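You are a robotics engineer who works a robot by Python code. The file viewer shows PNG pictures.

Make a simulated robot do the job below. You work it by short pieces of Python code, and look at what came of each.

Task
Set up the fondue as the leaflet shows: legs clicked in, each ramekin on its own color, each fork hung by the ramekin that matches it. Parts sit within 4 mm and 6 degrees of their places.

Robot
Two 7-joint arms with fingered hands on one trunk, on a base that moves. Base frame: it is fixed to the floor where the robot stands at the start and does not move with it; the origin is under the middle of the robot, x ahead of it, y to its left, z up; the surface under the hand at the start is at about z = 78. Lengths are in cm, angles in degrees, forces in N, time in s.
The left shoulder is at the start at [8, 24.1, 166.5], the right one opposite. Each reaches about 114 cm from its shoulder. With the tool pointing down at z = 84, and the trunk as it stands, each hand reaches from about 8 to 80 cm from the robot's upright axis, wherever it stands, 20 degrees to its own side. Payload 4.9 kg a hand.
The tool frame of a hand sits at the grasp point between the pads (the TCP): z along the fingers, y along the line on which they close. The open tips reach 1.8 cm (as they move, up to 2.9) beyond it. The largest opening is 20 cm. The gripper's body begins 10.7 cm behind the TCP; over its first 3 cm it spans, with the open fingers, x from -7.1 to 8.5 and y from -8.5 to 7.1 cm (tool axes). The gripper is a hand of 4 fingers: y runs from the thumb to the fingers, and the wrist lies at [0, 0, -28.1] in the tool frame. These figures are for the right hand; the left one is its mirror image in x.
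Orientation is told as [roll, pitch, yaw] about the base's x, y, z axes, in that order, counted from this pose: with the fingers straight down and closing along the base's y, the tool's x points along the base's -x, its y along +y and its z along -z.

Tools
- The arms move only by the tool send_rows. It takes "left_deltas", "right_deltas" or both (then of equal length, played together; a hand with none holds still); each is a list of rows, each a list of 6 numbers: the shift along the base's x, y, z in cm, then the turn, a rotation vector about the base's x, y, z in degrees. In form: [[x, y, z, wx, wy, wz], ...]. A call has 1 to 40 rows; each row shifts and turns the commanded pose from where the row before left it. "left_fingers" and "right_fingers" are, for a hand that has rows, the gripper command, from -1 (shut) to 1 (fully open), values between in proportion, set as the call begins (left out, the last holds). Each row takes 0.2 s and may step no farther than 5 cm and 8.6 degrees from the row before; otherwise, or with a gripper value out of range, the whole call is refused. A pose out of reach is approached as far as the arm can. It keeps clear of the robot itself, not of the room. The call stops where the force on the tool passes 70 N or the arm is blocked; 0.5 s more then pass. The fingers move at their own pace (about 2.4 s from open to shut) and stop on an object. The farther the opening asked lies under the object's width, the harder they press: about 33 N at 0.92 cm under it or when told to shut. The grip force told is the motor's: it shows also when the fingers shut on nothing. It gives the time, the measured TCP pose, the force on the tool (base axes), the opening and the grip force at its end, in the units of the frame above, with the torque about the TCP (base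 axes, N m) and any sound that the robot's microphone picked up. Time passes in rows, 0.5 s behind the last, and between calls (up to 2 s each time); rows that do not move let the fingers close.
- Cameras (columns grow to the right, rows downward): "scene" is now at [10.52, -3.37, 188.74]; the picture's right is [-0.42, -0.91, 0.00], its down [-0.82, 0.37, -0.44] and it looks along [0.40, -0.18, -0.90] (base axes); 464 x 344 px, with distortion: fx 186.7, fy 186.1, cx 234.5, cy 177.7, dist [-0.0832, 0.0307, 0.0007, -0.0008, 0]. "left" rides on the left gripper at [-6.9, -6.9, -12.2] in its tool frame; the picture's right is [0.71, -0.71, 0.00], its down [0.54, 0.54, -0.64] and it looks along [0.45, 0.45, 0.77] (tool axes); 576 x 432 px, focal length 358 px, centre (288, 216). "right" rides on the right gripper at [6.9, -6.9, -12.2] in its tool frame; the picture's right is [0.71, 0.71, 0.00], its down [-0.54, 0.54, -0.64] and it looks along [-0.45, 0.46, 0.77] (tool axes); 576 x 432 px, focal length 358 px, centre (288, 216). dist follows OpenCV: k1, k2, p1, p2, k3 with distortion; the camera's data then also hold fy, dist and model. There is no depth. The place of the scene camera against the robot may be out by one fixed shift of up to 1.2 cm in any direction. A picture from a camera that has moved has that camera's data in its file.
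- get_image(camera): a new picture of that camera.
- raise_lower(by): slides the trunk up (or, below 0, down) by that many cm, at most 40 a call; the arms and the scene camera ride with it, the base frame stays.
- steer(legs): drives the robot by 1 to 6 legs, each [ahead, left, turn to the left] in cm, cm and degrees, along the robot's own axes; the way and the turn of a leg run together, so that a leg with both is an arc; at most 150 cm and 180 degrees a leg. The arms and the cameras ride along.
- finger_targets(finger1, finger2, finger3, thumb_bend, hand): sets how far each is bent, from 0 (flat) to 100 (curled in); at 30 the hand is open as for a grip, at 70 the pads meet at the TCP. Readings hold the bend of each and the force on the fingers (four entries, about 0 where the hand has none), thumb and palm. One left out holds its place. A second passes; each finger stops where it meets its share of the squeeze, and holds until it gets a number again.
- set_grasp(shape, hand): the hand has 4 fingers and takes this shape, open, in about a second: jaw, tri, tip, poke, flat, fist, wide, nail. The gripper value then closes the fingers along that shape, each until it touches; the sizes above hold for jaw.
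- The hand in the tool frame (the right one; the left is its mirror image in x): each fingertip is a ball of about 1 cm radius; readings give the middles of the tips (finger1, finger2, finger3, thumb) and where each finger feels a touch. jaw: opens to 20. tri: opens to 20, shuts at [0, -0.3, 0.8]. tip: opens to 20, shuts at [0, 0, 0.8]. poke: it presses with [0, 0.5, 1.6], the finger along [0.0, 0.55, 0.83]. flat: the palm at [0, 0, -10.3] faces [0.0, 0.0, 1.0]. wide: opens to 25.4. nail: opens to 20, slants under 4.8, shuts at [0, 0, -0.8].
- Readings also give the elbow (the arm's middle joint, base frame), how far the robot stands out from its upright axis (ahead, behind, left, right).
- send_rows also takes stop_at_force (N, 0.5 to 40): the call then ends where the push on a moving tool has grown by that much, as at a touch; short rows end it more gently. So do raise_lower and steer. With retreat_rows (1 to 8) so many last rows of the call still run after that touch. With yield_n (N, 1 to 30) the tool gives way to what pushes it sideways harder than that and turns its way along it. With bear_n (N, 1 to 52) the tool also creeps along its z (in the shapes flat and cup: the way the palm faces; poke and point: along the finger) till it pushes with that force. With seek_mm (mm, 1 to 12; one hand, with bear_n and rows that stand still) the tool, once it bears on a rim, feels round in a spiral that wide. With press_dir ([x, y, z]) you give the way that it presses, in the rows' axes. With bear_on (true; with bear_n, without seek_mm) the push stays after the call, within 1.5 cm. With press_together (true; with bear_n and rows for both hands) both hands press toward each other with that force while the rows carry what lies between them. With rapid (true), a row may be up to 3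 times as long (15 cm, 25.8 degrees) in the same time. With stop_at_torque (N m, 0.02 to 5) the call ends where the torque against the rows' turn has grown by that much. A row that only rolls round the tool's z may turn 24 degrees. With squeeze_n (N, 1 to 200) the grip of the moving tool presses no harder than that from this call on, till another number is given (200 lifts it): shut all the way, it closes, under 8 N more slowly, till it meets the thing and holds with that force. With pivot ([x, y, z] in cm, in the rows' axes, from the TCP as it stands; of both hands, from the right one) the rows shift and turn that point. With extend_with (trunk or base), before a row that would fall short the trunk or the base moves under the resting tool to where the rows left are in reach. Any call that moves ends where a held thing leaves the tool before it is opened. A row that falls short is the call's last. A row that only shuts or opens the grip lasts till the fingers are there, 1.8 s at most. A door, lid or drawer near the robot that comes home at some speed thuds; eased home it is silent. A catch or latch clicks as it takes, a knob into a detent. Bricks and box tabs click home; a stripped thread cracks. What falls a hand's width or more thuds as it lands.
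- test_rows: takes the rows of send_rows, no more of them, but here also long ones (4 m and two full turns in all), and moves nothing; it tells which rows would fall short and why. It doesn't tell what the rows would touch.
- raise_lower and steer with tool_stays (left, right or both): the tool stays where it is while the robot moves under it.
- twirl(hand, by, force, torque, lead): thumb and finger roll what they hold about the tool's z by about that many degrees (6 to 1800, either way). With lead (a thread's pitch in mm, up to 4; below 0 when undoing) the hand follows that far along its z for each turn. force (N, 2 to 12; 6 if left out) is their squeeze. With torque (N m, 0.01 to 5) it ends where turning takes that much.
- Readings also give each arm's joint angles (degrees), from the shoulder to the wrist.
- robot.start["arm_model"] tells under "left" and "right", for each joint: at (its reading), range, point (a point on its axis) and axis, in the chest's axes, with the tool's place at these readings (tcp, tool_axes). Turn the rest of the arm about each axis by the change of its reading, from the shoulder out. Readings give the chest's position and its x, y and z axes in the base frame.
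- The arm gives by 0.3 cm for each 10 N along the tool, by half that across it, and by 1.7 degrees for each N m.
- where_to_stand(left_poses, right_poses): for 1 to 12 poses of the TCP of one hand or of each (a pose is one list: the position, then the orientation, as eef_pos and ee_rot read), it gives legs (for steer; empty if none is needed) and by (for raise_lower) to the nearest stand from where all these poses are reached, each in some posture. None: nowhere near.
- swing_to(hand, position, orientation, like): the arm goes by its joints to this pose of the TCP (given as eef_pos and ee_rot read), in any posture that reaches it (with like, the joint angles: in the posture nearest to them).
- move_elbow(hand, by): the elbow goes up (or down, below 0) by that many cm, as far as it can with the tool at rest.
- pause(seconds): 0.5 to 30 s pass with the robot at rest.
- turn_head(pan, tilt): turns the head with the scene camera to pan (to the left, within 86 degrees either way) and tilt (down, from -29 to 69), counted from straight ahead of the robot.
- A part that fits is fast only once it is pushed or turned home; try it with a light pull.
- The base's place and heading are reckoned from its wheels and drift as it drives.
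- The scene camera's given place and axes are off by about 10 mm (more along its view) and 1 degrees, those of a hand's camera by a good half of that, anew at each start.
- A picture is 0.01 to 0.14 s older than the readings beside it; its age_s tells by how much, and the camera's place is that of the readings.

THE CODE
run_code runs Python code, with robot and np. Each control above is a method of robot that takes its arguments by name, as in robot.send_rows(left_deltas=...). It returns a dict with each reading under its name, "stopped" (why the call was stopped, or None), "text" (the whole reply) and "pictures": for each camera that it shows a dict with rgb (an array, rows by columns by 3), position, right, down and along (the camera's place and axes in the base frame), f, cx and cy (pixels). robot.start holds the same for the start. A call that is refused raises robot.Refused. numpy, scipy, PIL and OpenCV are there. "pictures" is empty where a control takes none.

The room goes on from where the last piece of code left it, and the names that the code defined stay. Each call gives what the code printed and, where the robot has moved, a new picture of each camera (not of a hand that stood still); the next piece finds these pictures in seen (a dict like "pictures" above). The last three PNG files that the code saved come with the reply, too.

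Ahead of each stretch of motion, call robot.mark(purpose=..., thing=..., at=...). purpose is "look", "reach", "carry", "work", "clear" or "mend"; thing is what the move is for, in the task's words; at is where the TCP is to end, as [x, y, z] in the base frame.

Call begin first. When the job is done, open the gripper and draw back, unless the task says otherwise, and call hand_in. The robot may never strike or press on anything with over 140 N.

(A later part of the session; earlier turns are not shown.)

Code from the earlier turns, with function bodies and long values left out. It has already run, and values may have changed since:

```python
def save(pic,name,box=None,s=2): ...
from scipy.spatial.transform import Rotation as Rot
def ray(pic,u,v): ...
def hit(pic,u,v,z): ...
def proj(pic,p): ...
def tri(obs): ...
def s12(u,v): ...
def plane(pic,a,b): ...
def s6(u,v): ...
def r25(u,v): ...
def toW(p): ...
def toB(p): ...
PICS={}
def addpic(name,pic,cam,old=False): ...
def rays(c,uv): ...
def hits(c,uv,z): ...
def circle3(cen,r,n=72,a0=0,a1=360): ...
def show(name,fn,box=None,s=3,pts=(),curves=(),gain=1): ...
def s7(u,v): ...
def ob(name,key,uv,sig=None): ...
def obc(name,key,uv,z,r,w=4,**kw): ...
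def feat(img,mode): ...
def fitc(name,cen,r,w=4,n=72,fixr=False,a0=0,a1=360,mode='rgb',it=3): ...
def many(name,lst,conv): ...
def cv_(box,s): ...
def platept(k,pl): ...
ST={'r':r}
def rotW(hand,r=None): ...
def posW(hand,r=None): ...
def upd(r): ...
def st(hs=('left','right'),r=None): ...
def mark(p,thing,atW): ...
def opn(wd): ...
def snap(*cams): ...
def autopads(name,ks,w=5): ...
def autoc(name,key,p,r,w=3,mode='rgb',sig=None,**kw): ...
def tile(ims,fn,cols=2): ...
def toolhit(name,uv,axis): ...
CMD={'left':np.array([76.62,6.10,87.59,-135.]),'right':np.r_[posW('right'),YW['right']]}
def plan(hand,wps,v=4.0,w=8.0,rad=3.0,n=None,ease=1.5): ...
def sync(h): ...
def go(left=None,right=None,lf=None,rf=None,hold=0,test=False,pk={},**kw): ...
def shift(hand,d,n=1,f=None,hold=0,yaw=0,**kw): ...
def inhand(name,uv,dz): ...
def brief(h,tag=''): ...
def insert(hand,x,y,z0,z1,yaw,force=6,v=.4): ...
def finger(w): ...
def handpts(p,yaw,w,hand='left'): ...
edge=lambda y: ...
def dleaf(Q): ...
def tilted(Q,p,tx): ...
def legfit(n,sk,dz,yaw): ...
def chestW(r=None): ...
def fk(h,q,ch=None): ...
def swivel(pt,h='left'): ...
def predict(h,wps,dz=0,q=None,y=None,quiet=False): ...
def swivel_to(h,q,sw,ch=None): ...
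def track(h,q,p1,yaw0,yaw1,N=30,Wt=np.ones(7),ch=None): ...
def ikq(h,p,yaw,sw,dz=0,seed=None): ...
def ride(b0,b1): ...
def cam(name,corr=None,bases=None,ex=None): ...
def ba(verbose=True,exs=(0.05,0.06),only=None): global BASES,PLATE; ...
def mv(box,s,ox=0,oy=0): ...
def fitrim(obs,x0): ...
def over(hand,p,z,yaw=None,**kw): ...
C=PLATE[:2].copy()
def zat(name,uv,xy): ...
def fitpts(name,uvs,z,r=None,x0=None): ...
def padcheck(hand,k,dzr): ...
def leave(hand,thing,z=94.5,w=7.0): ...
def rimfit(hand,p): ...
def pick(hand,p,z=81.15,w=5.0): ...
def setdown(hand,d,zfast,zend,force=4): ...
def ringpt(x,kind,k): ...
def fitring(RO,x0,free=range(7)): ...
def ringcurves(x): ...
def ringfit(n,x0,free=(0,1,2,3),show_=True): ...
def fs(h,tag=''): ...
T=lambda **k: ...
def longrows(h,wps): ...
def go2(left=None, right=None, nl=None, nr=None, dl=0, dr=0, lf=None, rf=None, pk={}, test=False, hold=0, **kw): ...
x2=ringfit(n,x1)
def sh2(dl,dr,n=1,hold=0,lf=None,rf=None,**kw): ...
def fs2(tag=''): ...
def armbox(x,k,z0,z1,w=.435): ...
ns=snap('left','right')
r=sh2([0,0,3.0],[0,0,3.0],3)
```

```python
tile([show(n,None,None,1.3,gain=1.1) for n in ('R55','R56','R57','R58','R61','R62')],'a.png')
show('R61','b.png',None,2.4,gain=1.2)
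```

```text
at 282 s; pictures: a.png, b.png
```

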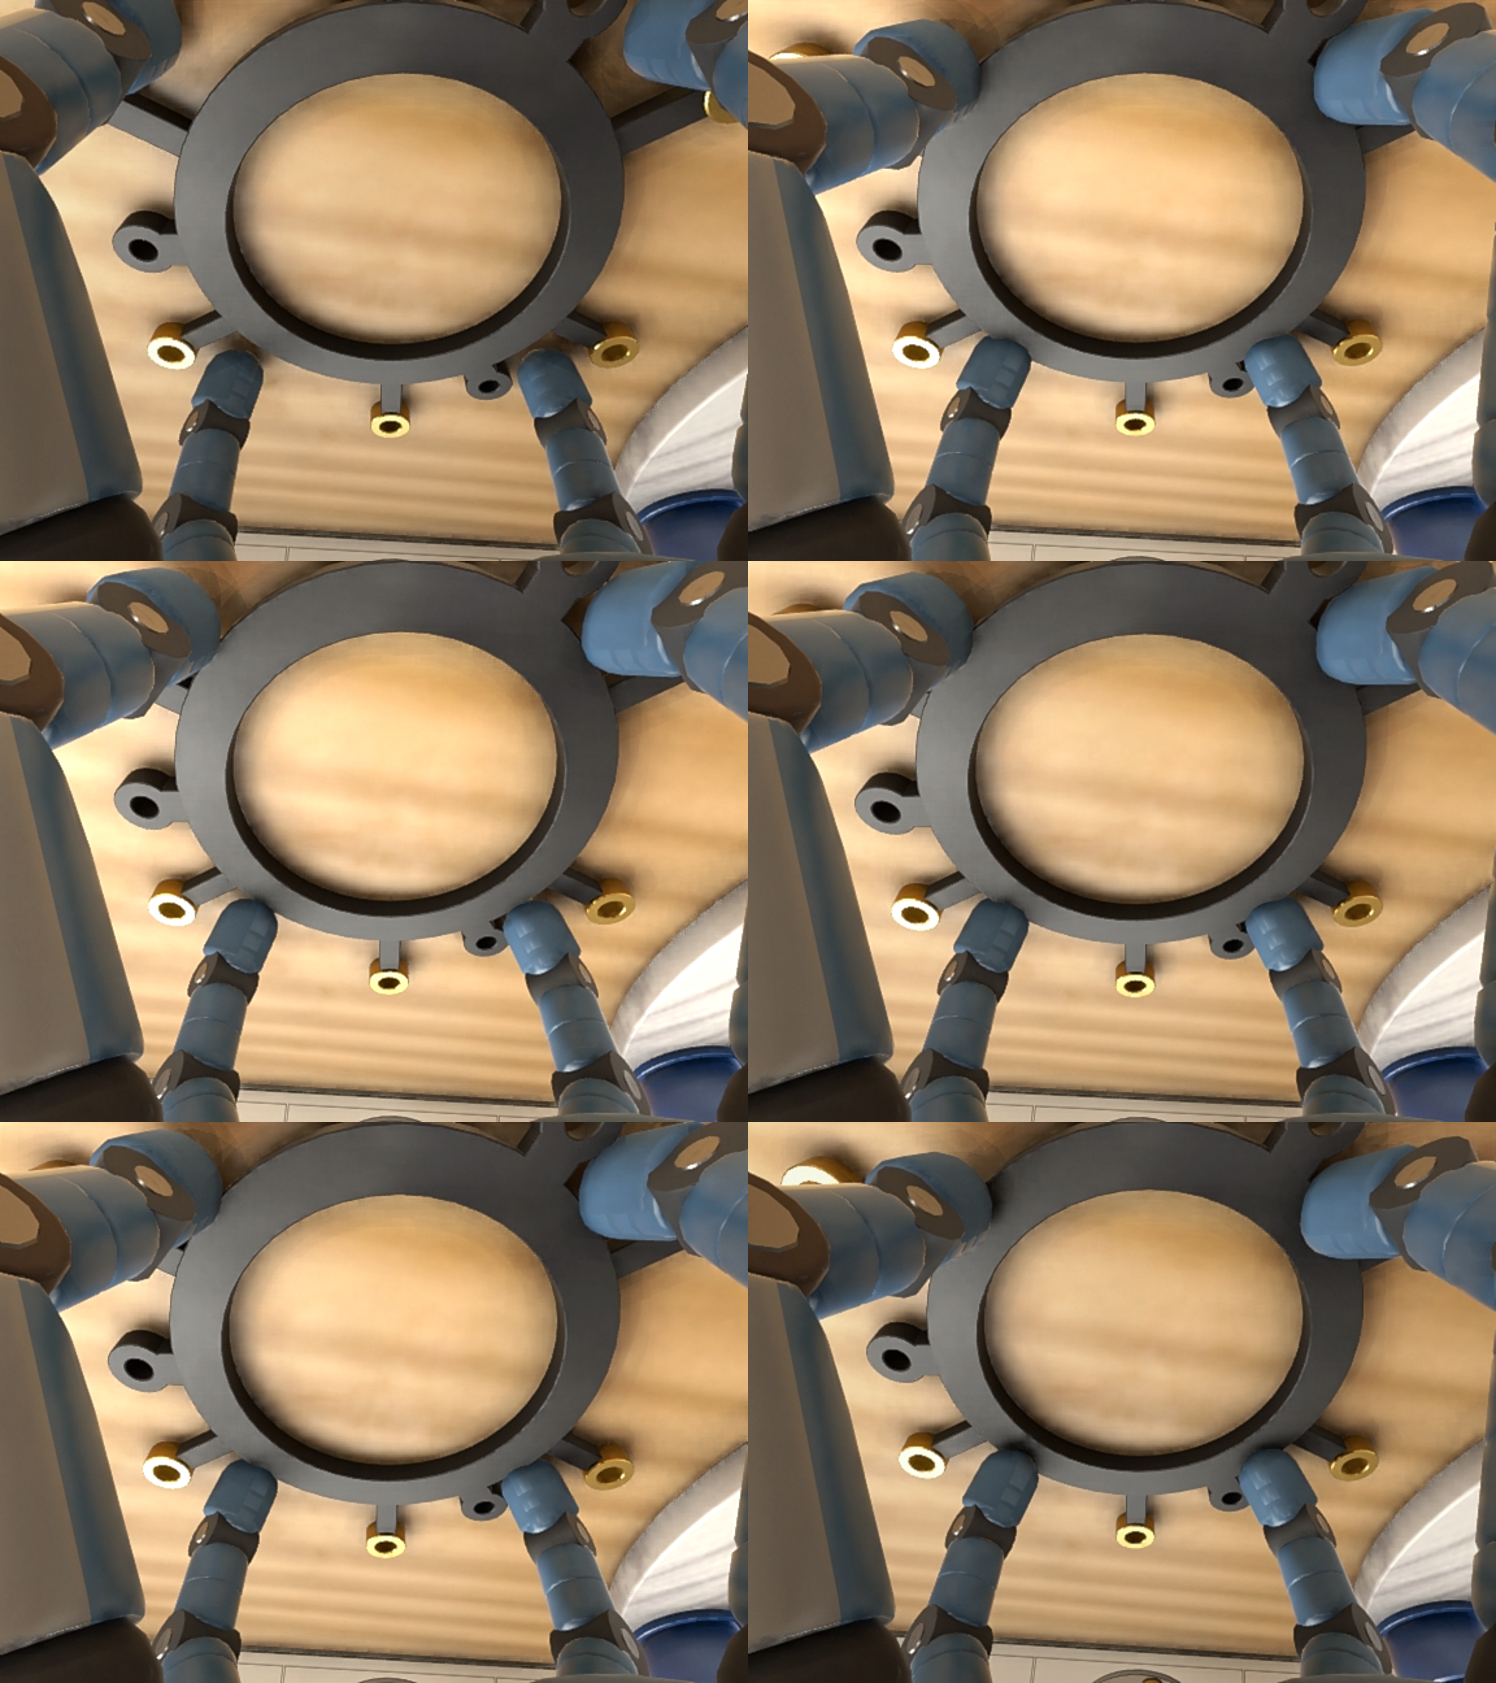

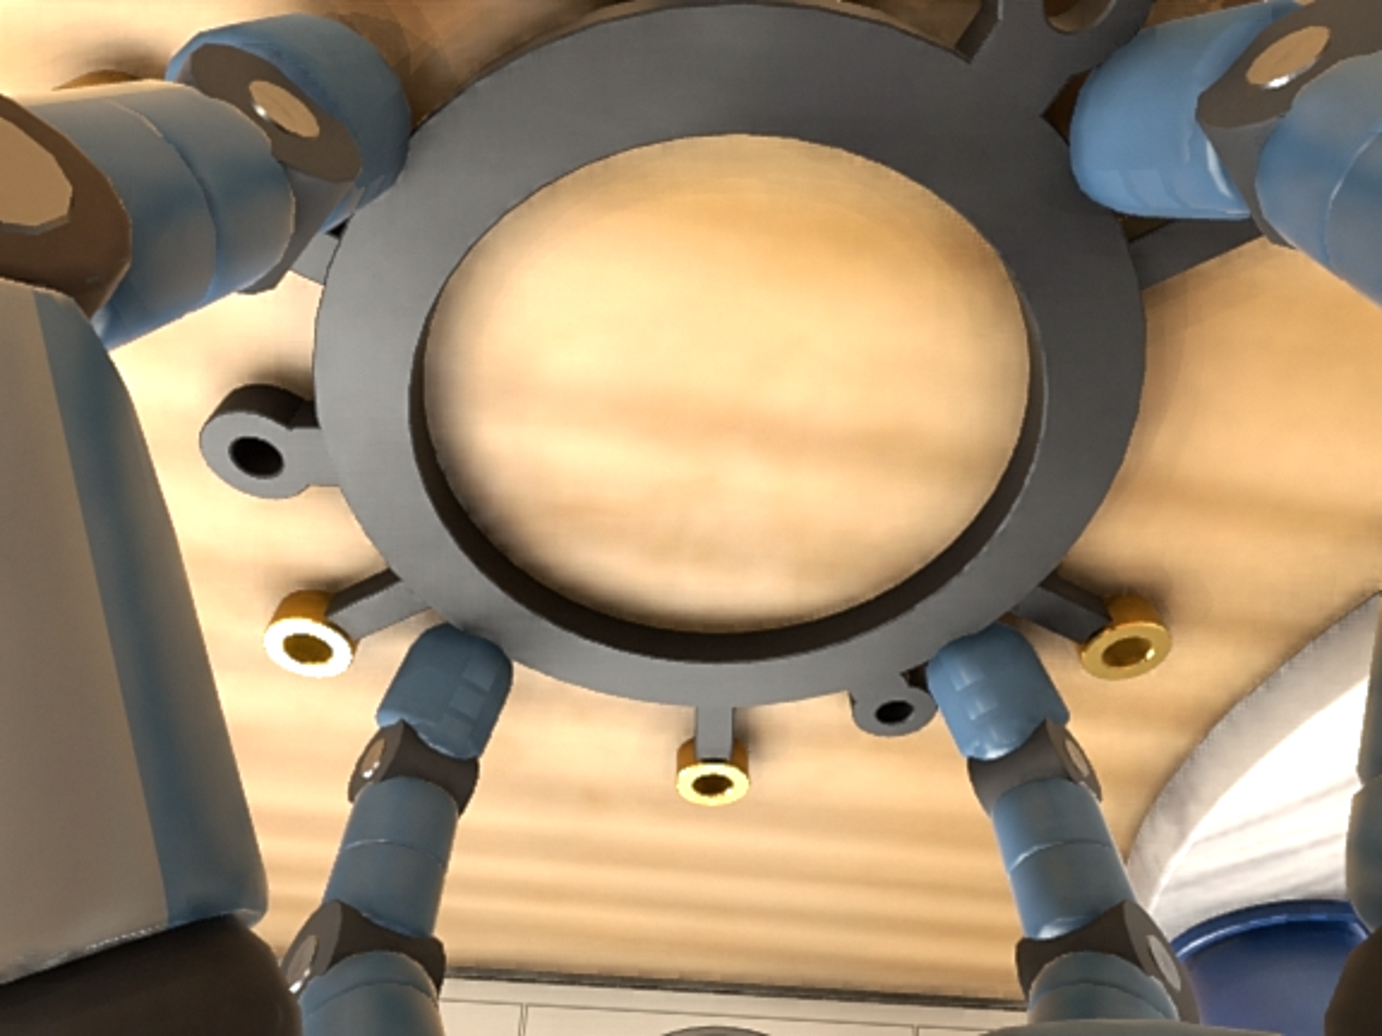

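```python
def th(n,uv,ax,val):
    c=cam(n);d=PICS[n];p0=hits(c,[uv],70)[0];o=np.array(c['position']) if 'position' in c else None
    p1=hits(c,[uv],75)[0]
    a=d['M'].T@(p0-d['tcp']);b=d['M'].T@(p1-d['tcp']);t=(val-a[ax])/(b[ax]-a[ax]);return a+(b-a)*t
for w in (.9,1.05):
    print(w,th('R61',(283/2.4,108/2.4),0,w),th('R61',(1288/2.4,57/2.4),1,-w),th('R61',(372/2.4,763/2.4),1,-w),th('R61',(1077/2.4,760/2.4),0,w))
    print('  mid',th('R61',(302/2.4,965/2.4),1,-w-.2),th('R61',(1160/2.4,958/2.4),0,w+.2))
# table front edge from L72 and R54/R65
print(hits(cam('L72'),[(1000/2,0),(900/2,232/2),(760/2,545/2),(630/2,832/2)],78.05))
print(hits(cam('R65'),[(0,22/2.2),(120/2.2,0)],78.05))
show('L72','a.png',(300,0,576,432),3,gain=1.2)
```

```text
0.9 [ 0.9  -8.72 -1.  ] [ 9.56 -0.9  -1.25] [-9.67 -0.9  -1.38] [ 0.9  10.21 -1.04]
  mid [-9.31 -1.1  -5.69] [ 1.1   9.79 -5.42]
1.05 [ 1.05 -8.68 -1.3 ] [ 9.48 -1.05 -1.51] [-9.29 -1.05 -1.63] [ 1.05  9.73 -1.34]
  mid [-8.93 -1.25 -5.85] [ 1.25  9.31 -5.61]
[[ 29.83 -33.71  78.05]
 [ 29.63 -29.06  78.05]
 [ 29.3  -18.05  78.05]
 [ 28.67   5.94  78.05]]
[[ 30.21 -46.66  78.05]
 [ 30.13 -44.8   78.05]]
at 282 s; pictures: a.png
```

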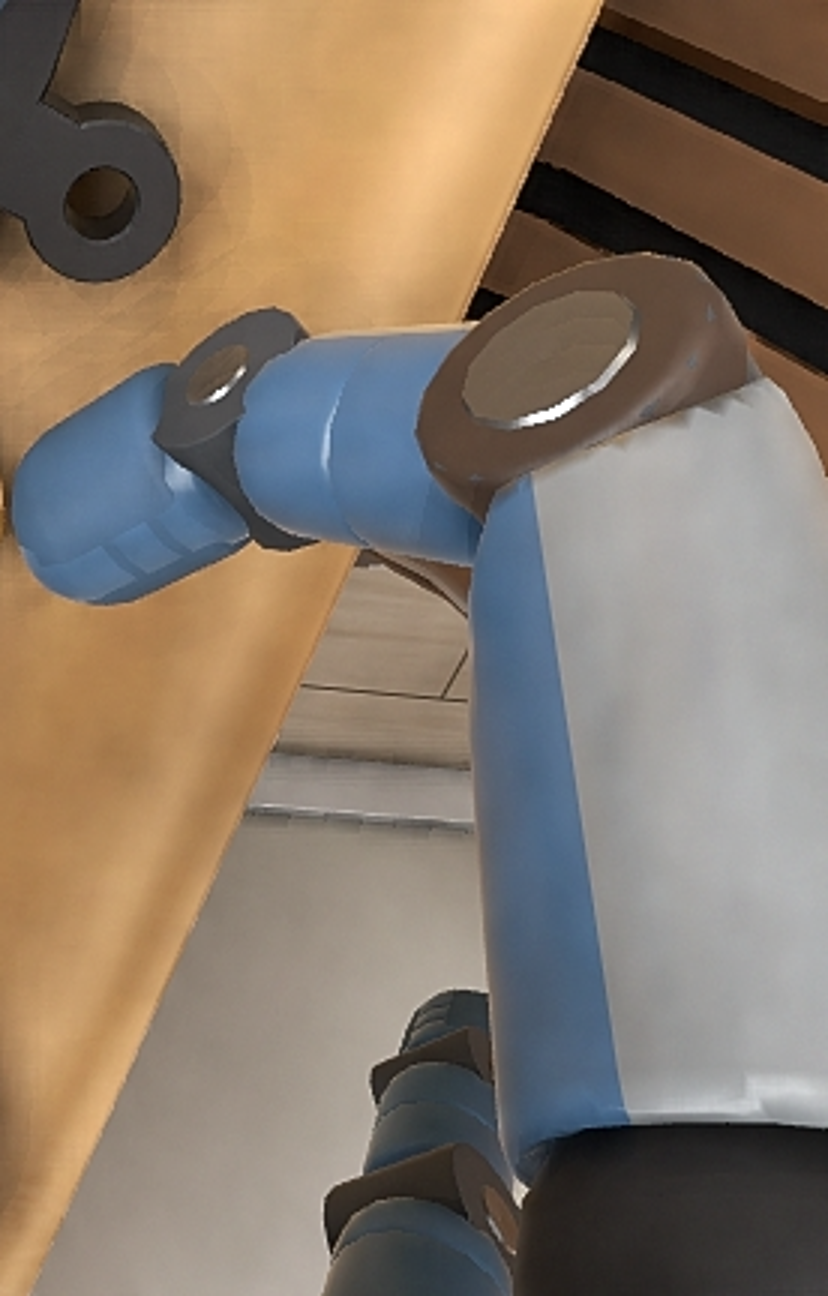

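```python
mark('mend','ring',[43.55,-33.7,83.5])
Lp=[(35.8,-21,91,-36),(37.5,-12,99,-37),(46,15,100,-40),(54.5,39,99,-42.2)]
Rp=[(48,-39,83.3,-35.7),(43.55,-33.7,83.5,-35.7)]
t=go2(Lp,Rp,nr=8,dr=6,test=True)
q=predict('left',Lp)
if 'every row' in t:
    r=go2(Lp,Rp,nr=8,dr=6);print(r['stopped'])
    r=upd(robot.set_grasp(shape='jaw',hand='right'));print(r['stopped'])
    r=upd(robot.set_grasp(shape='jaw',hand='left'));print(r['stopped'])
    brief('left');brief('right');print(r['right_fingertips'],r['left_joint angles'])
    ns=snap('right','left');x3=ringfit(ns[0],x2);show(ns[1],'b.png',None,2)
```

```text
21 every row is in reach
left fingertips at the last pose, as now bent (base frame): [[89.0, -17.7, 98.5], [89.5, -5.7, 100.6], [88.6, 8.1, 99.9], [87.8, -5.7, 100.4]]
right fingertips at the last pose, as now bent (base frame): [[26.5, -34.5, 83.6], [28.9, -47.3, 85.0], [29.8, -60.1, 83.6], [27.4, -47.5, 84.8]]
[ 35.8 -21.   91.  -36. ] elbow [ 29.75  20.07 115.28] maxY 20.1 sw 44 q [  51.   36. -124.  125.   30. -101.  139.]
[ 37.5 -12.   99.  -37. ] elbow [ 29.5   28.3  120.13] maxY 28.3 sw 53 q [  61.   46. -122.  138.   39. -105.  136.]
[ 46  15 100 -40] elbow [ 17.14  44.36 135.93] maxY 44.4 sw 85 q [  87.   71. -119.  131.   56.  -83.  100.]
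[ 54.5  39.   99.  -42.2] elbow [ 15.67  46.28 141.18] maxY 46.3 sw 94 q [  90.   77. -111.  101.   72.  -72.   64.]
None
None
None
 t 289.3 [54.57 39.18 98.99] F [-0.37  0.48  0.  ] w 19.34 elbowY 46.0  []
 t 289.3 [ 43.55 -33.76  83.63] F [-0.22  0.2   0.8 ] w 19.92 elbowY -72.1  []
[[11.13, -0.03, 0.82], [-0.01, 10.81, 0.76], [-11.0, 0.1, 0.79], [-0.06, -10.88, 0.82]] [89.9, 77.2, -111.3, 100.9, 72.6, -72.2, 63.9]
pics ['R80', 'L80']
[ 43.76 -33.86  78.86  10.69  10.84   8.82   0.  ] rms 0.17 [2, 0, 5, 0, 1]
in hand [ 0.21 -0.1  -4.77] yaw rel 46.39167731125116
at 289 s; pictures: scene, right, left, a.png, b.png
```

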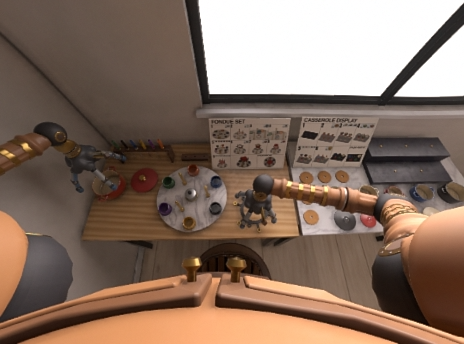

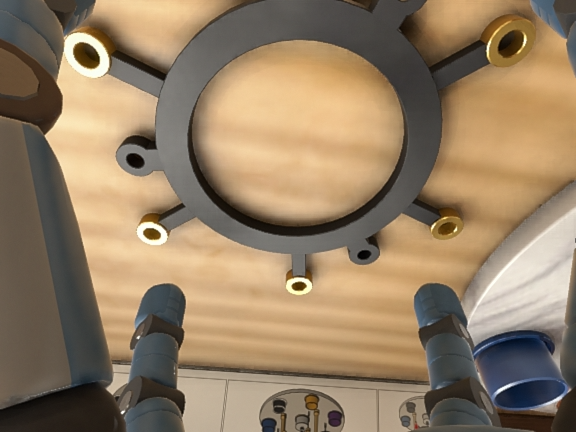

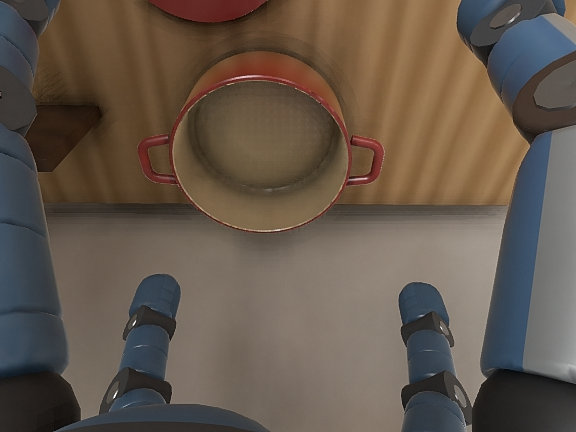

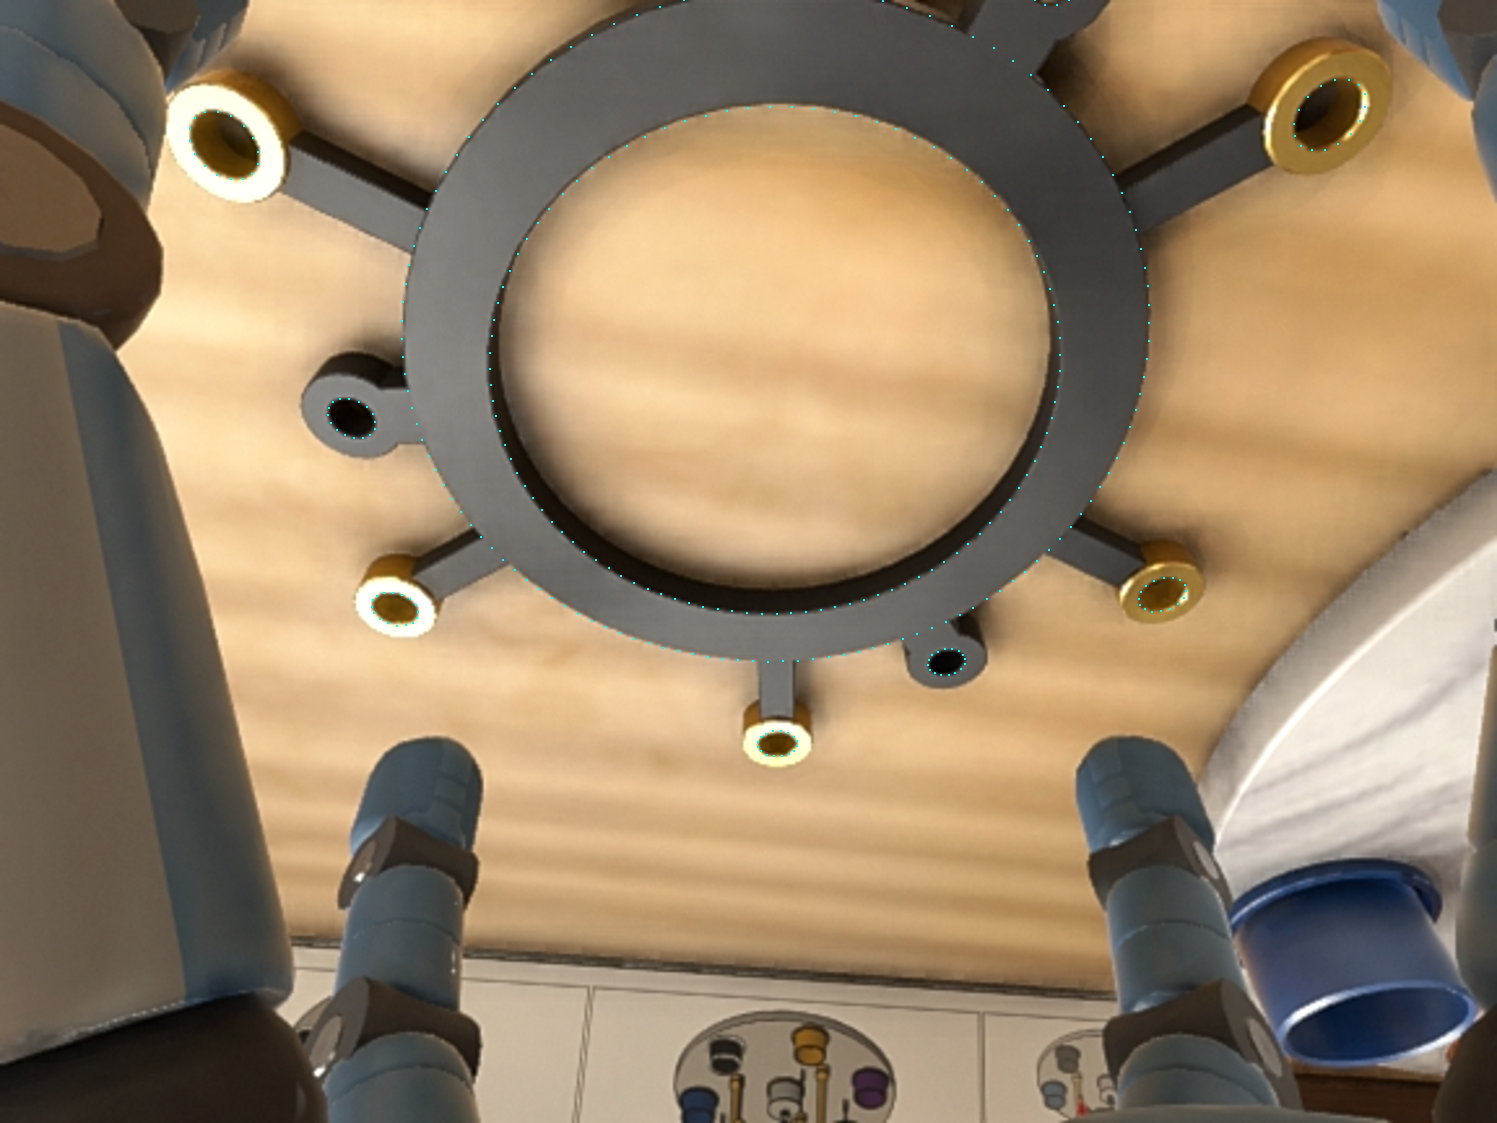

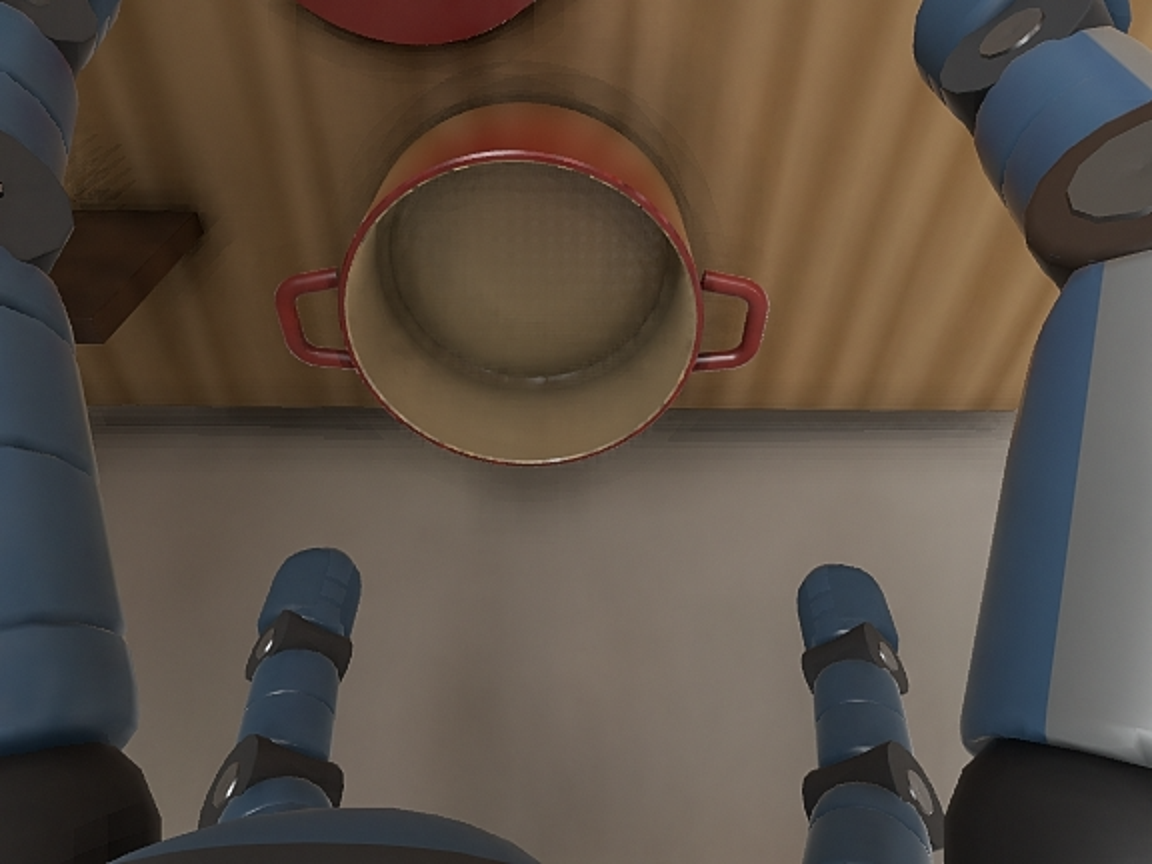

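```python
ua=np.radians(1.65);U=np.array([np.cos(ua),np.sin(ua),0]);V=np.array([-U[1],U[0],0])
def tiltpose(cen,al,zf=79.1,yaw=-43.35,arm=5.9):
    Rm=Rot.from_rotvec(V*al,degrees=True).as_matrix()
    p=np.r_[cen[:2],zf]+U*arm-Rm@(U*arm-np.array([0,0,.8]))
    return (p[0],p[1],p[2],yaw,V[0]*al,V[1]*al)
off=CMD['right'][:3]-posW('right');print(off)
cen=np.array([33.63,-33.9])
go(right=[(x3[0],x3[1],80.1,-33),(cen[0],cen[1],80.1,-43.35),tiltpose(cen,-9),tiltpose(cen,15),(cen[0]+2,cen[1]+2,90,-43.35),(40,-25,96,-43.35),(C[0],C[1],96,-43.35),(C[0],C[1],92,-43.35)],test=True)
mark('work','ring',[cen[0],cen[1],80.05])
r=go(right=[(x3[0],x3[1],82,-33),(x3[0],x3[1],80.1,-33)],rf=opn(15.8),pk=dict(v=1.0,rad=.5),squeeze_n=9,stop_at_force=12);fs('right','around')
n=snap('right')[0];x3=ringfit(n,x3)
```

```text
[ 0.    0.06 -0.13]
20 every row is in reach
around pos [ 43.73 -34.05  80.18] F [-0.05 -0.5  -0.2 ] T [ 0.02 -0.01 -0.01] w 15.8 gf 0.2 ff [0.1, 0.0, 0.0, 0.0, 0.1, 0.1] tips [[8.78, 0.03, 0.76], [0.03, 8.88, 0.91], [-8.81, 0.02, 0.88], [0.04, -8.84, 0.88]] None None
pics ['R81']
[ 43.98 -33.99  78.82  10.81  10.84   8.82   0.  ] rms 0.23 [2, 0, 5, 0, 1]
in hand [ 0.26  0.06 -1.36] yaw rel 43.80888944799861
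at 291 s; pictures: scene, right, left, a.png
```

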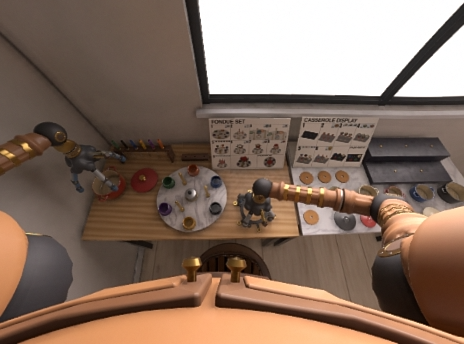

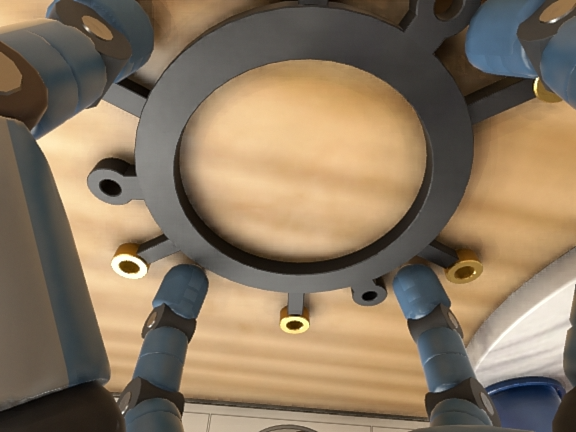

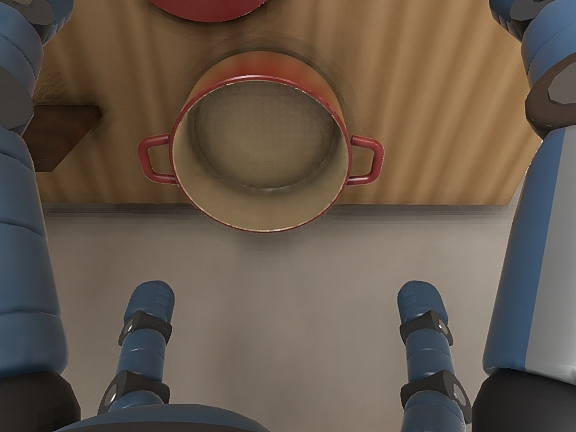

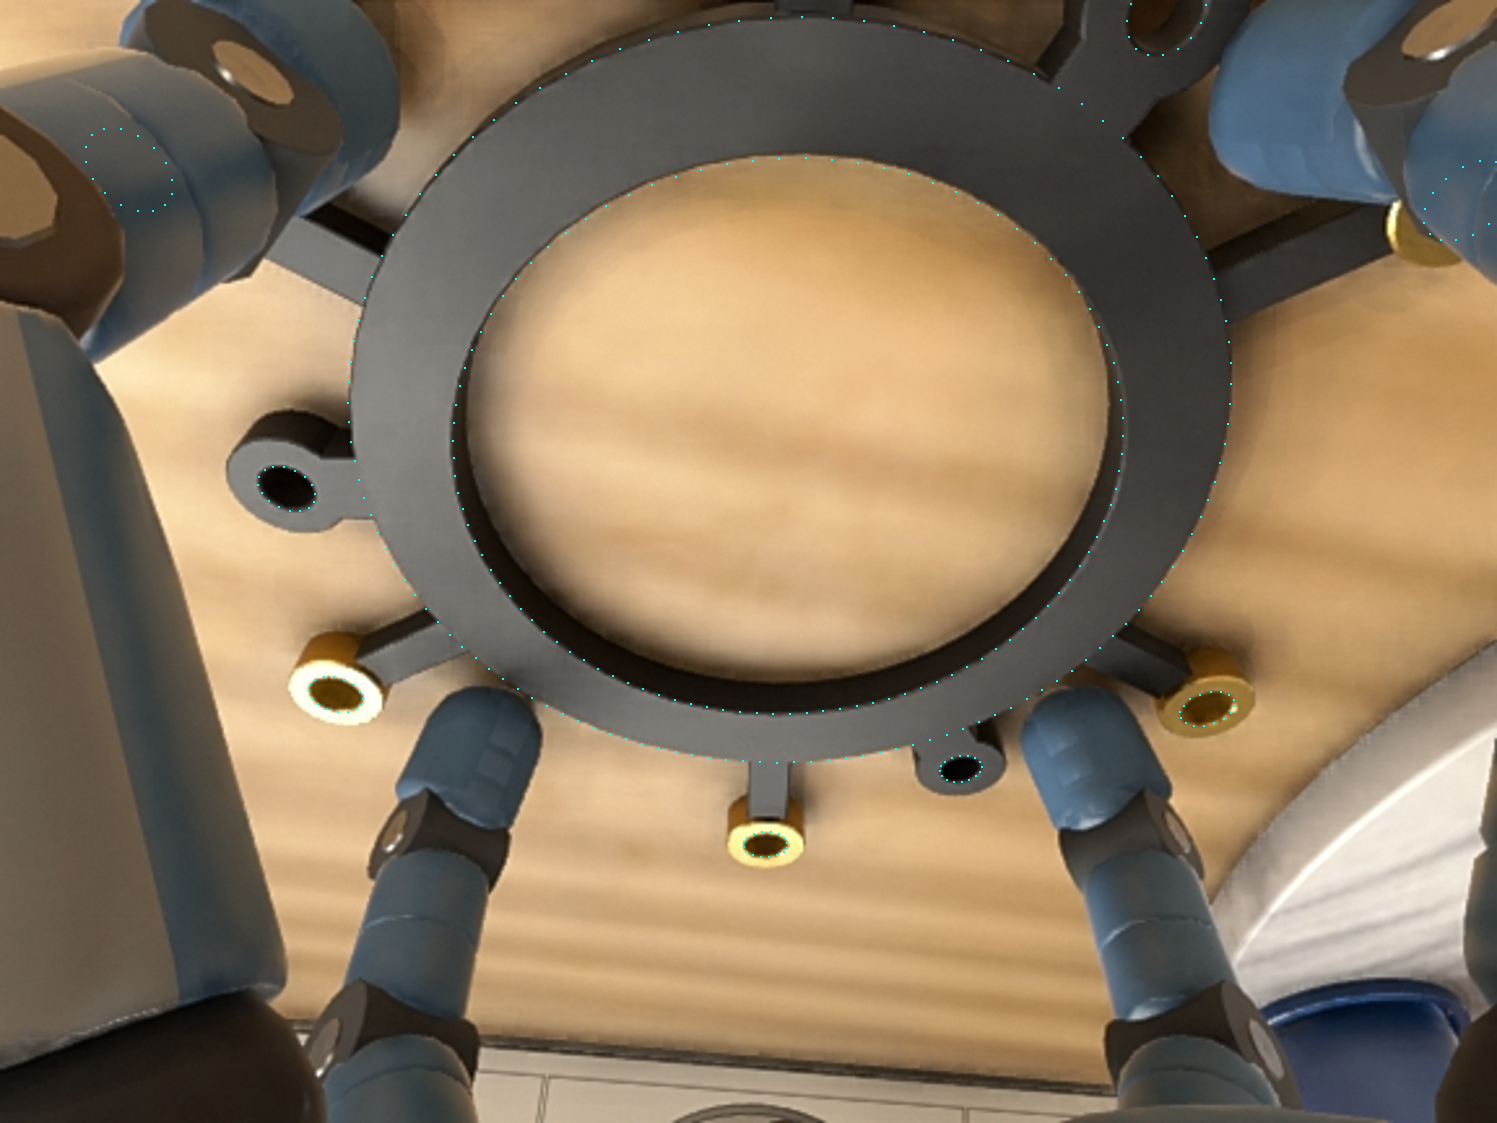

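```python
r=go(right=[(43.4,-33.86,79.92,-33.5),(33.5,-33.9,79.92,-44.8)],rf=opn(15.2),pk=dict(v=1.3,rad=.3),hold=1);fs('right','slid');print(r.get('right_touch'))
n=snap('right')[0];x4=x3.copy();x4[:2]=posW('right')[:2]+[.3,0];x4[3]=1.6;x4=ringfit(n,x4)
print('depth',x4[0]-29.83)
edge=[[29.83-0.029*(y+33.7),y,78.05] for y in np.linspace(-50,-18,100)]
show(n,'a.png',None,2.4,curves=ringcurves(x4)+[edge])
```

```text
slid pos [ 33.65 -34.13  80.41] F [ 1.46  0.69 10.1 ] T [-0.38 -0.61 -0.14] w 15.3 gf 0.1 ff [0.0, 3.4, 8.5, 0.0, 0.1, 0.0] tips [[8.43, 0.03, 0.89], [-0.05, 8.64, 0.78], [-8.85, -0.13, 0.76], [-0.04, -8.57, 0.85]] None None
[None, [0.18, 8.71, 1.55], [-9.11, -0.11, 1.68], None]
pics ['R82']
[ 33.97 -33.88  78.94   1.63  10.84   8.82   0.  ] rms 0.0 [0]
in hand [ 0.31  0.25 -1.47] yaw rel 46.631788794999174
depth 4.136685257278664
at 294 s; pictures: scene, right, a.png
```

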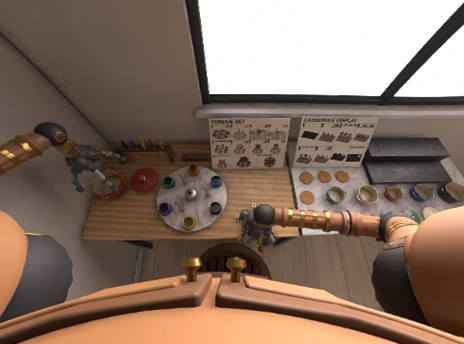

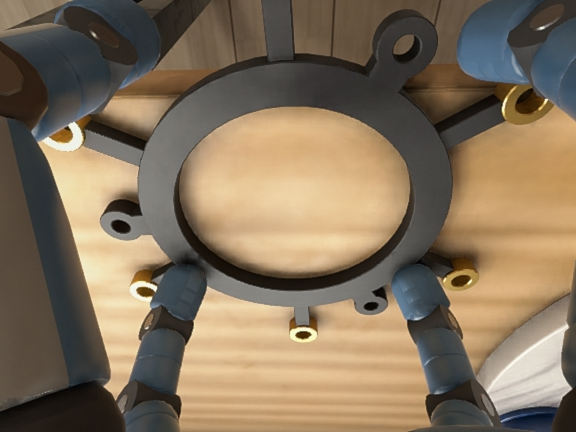

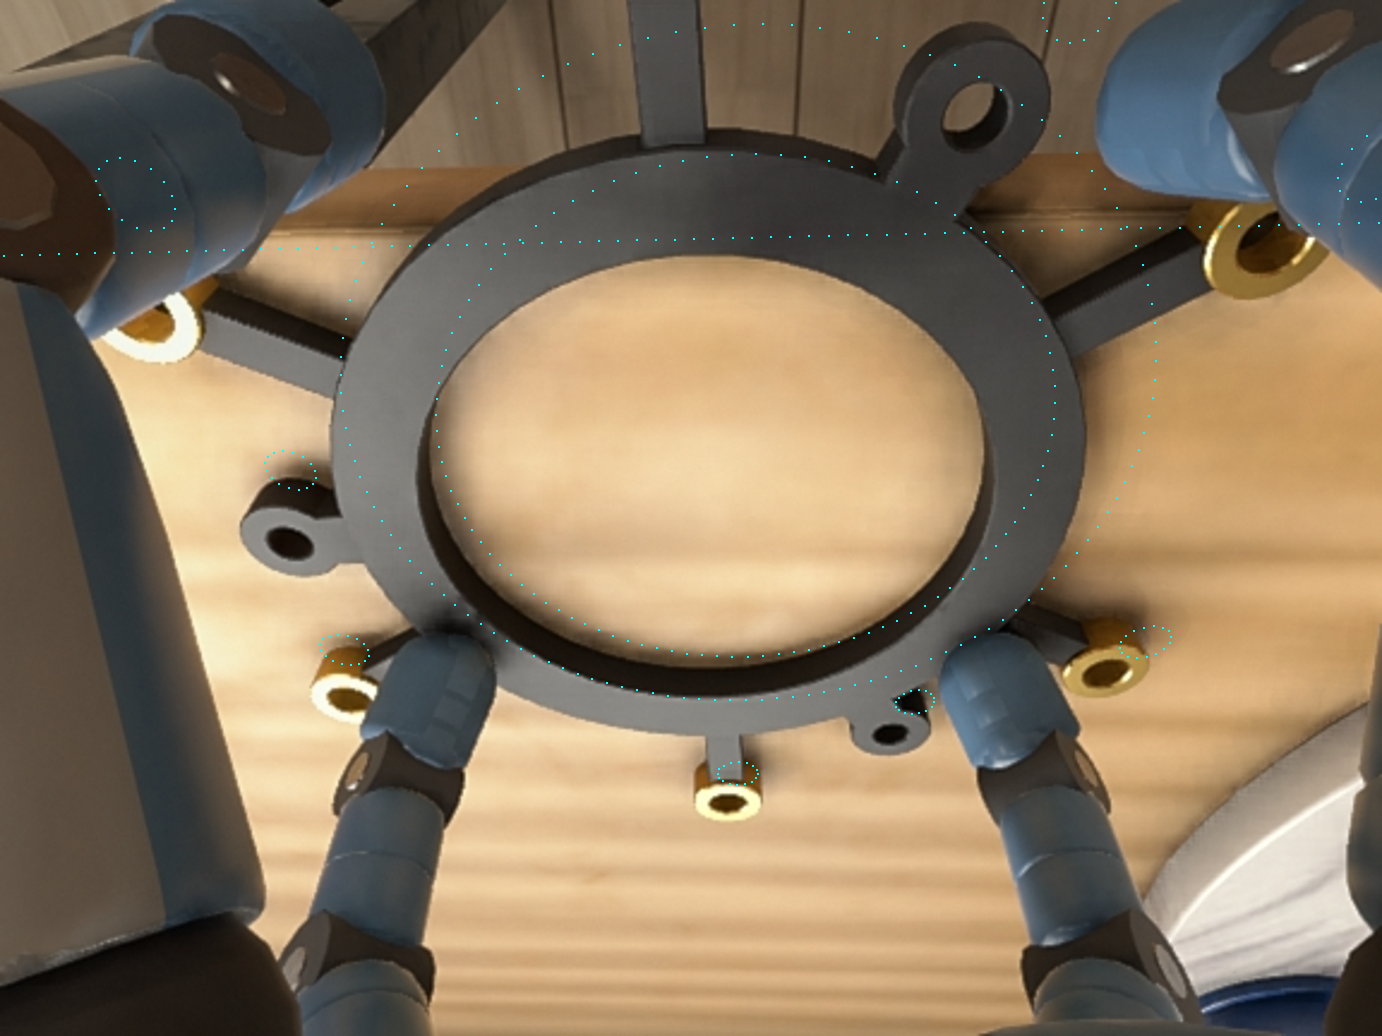

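```python
c=cam('R82')
RO=[('R82',k,np.array(uv)/2.4-.5) for k,uv in (('l',(289.5,542)),('l',(890,734)),('e',(728,803)),('e',(1105,674)),('l',(976,116)))]
x4=x3.copy();x4[:2]=[35.7,-34.3];x4[3]=2
x4=fitring(RO,x4,free=(0,1,2,3));x4=ringfit('R82',x4)
print('depth',x4[0]-29.83, hits(c,[(320/2.4,231/2.4),(1100/2.4,213/2.4)],77.9),CMD['right'])
```

```text
[ 35.58 -34.59  78.88   4.04  10.84   8.82   0.  ] rms 0.3 [2, 0, 0, 1, 1]
[ 35.64 -34.57  78.89   4.05  10.84   8.82   0.  ] rms 0.14 [2, 0, 5, 0, 1]
in hand [ 1.99 -0.44 -1.52] yaw rel 49.04620995887046
depth 5.809352022767435 [[ 29.83 -41.19  77.9 ]
 [ 29.47 -28.03  77.9 ]] [ 33.5  -33.9   79.92 -44.8    0.     0.  ]
at 294 s; pictures: a.png
```

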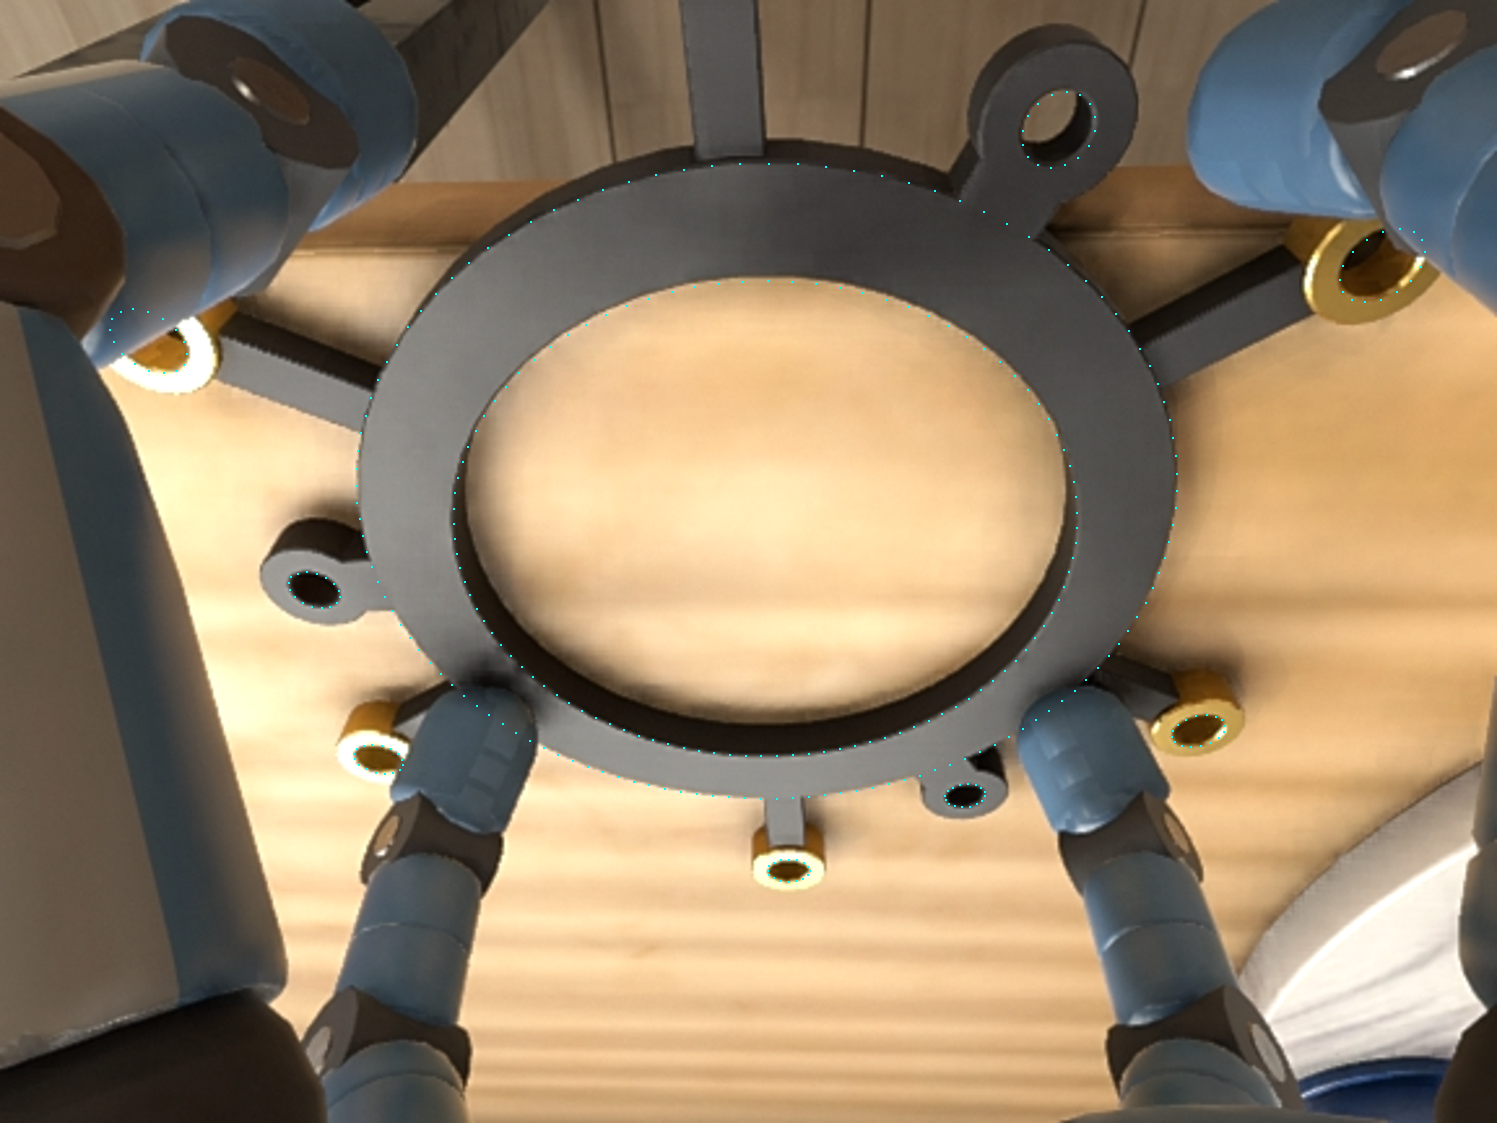

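```python
r=go(right=[(33.6,-33.95,81.1,-44.3),(35.75,-34.5,81.1,-40),(35.75,-34.5,79.75,-40)],rf=opn(15.8),pk=dict(v=.8,rad=.5));fs('right','behind');print(r.get('right_touch'))
if abs(r['right_contact_force'][2])<9 and posW('right')[2]<80.05:
    r=go(right=[(33.0,-34.5,79.75,-44)],rf=opn(15.2),pk=dict(v=.45),hold=1);fs('right','slid');print(r.get('right_touch'))
n=snap('right')[0];x5=x4.copy();x5[0]=posW('right')[0]+.5;x5[3]=2.5;x5=ringfit(n,x5);print('depth',x5[0]-29.65)
```

```text
behind pos [ 35.85 -34.55  79.82] F [ 0.36 -0.2   0.7 ] T [ 0.02 -0.08  0.02] w 15.69 gf 0.0 ff [0.0, 0.1, 0.4, 0.0, 0.0, 0.1] tips [[8.78, 0.03, 0.84], [-0.01, 8.85, 0.86], [-8.89, 0.06, 0.87], [-0.02, -8.86, 0.75]] None None
[None, None, [-9.33, -0.19, 1.91], None]
slid pos [ 33.28 -34.31  80.06] F [-4.88 -8.17 42.9 ] T [ 1.14 -4.51  0.27] w 15.43 gf 0.1 ff [0.0, 0.1, 0.0, 0.0, 0.0, 0.0] tips [[8.48, 0.05, 0.78], [-0.06, 8.87, 0.77], [-9.04, 0.13, 0.75], [-0.05, -8.5, 0.87]] None None
None
pics ['R83']
[ 33.65 -34.32  78.56   2.5   10.84   8.82   0.  ] rms 0.0 [5]
in hand [ 0.37 -0.01 -1.5 ] yaw rel 46.10387214229532
depth 4.000321636689307
at 298 s; pictures: scene, right, a.png
```

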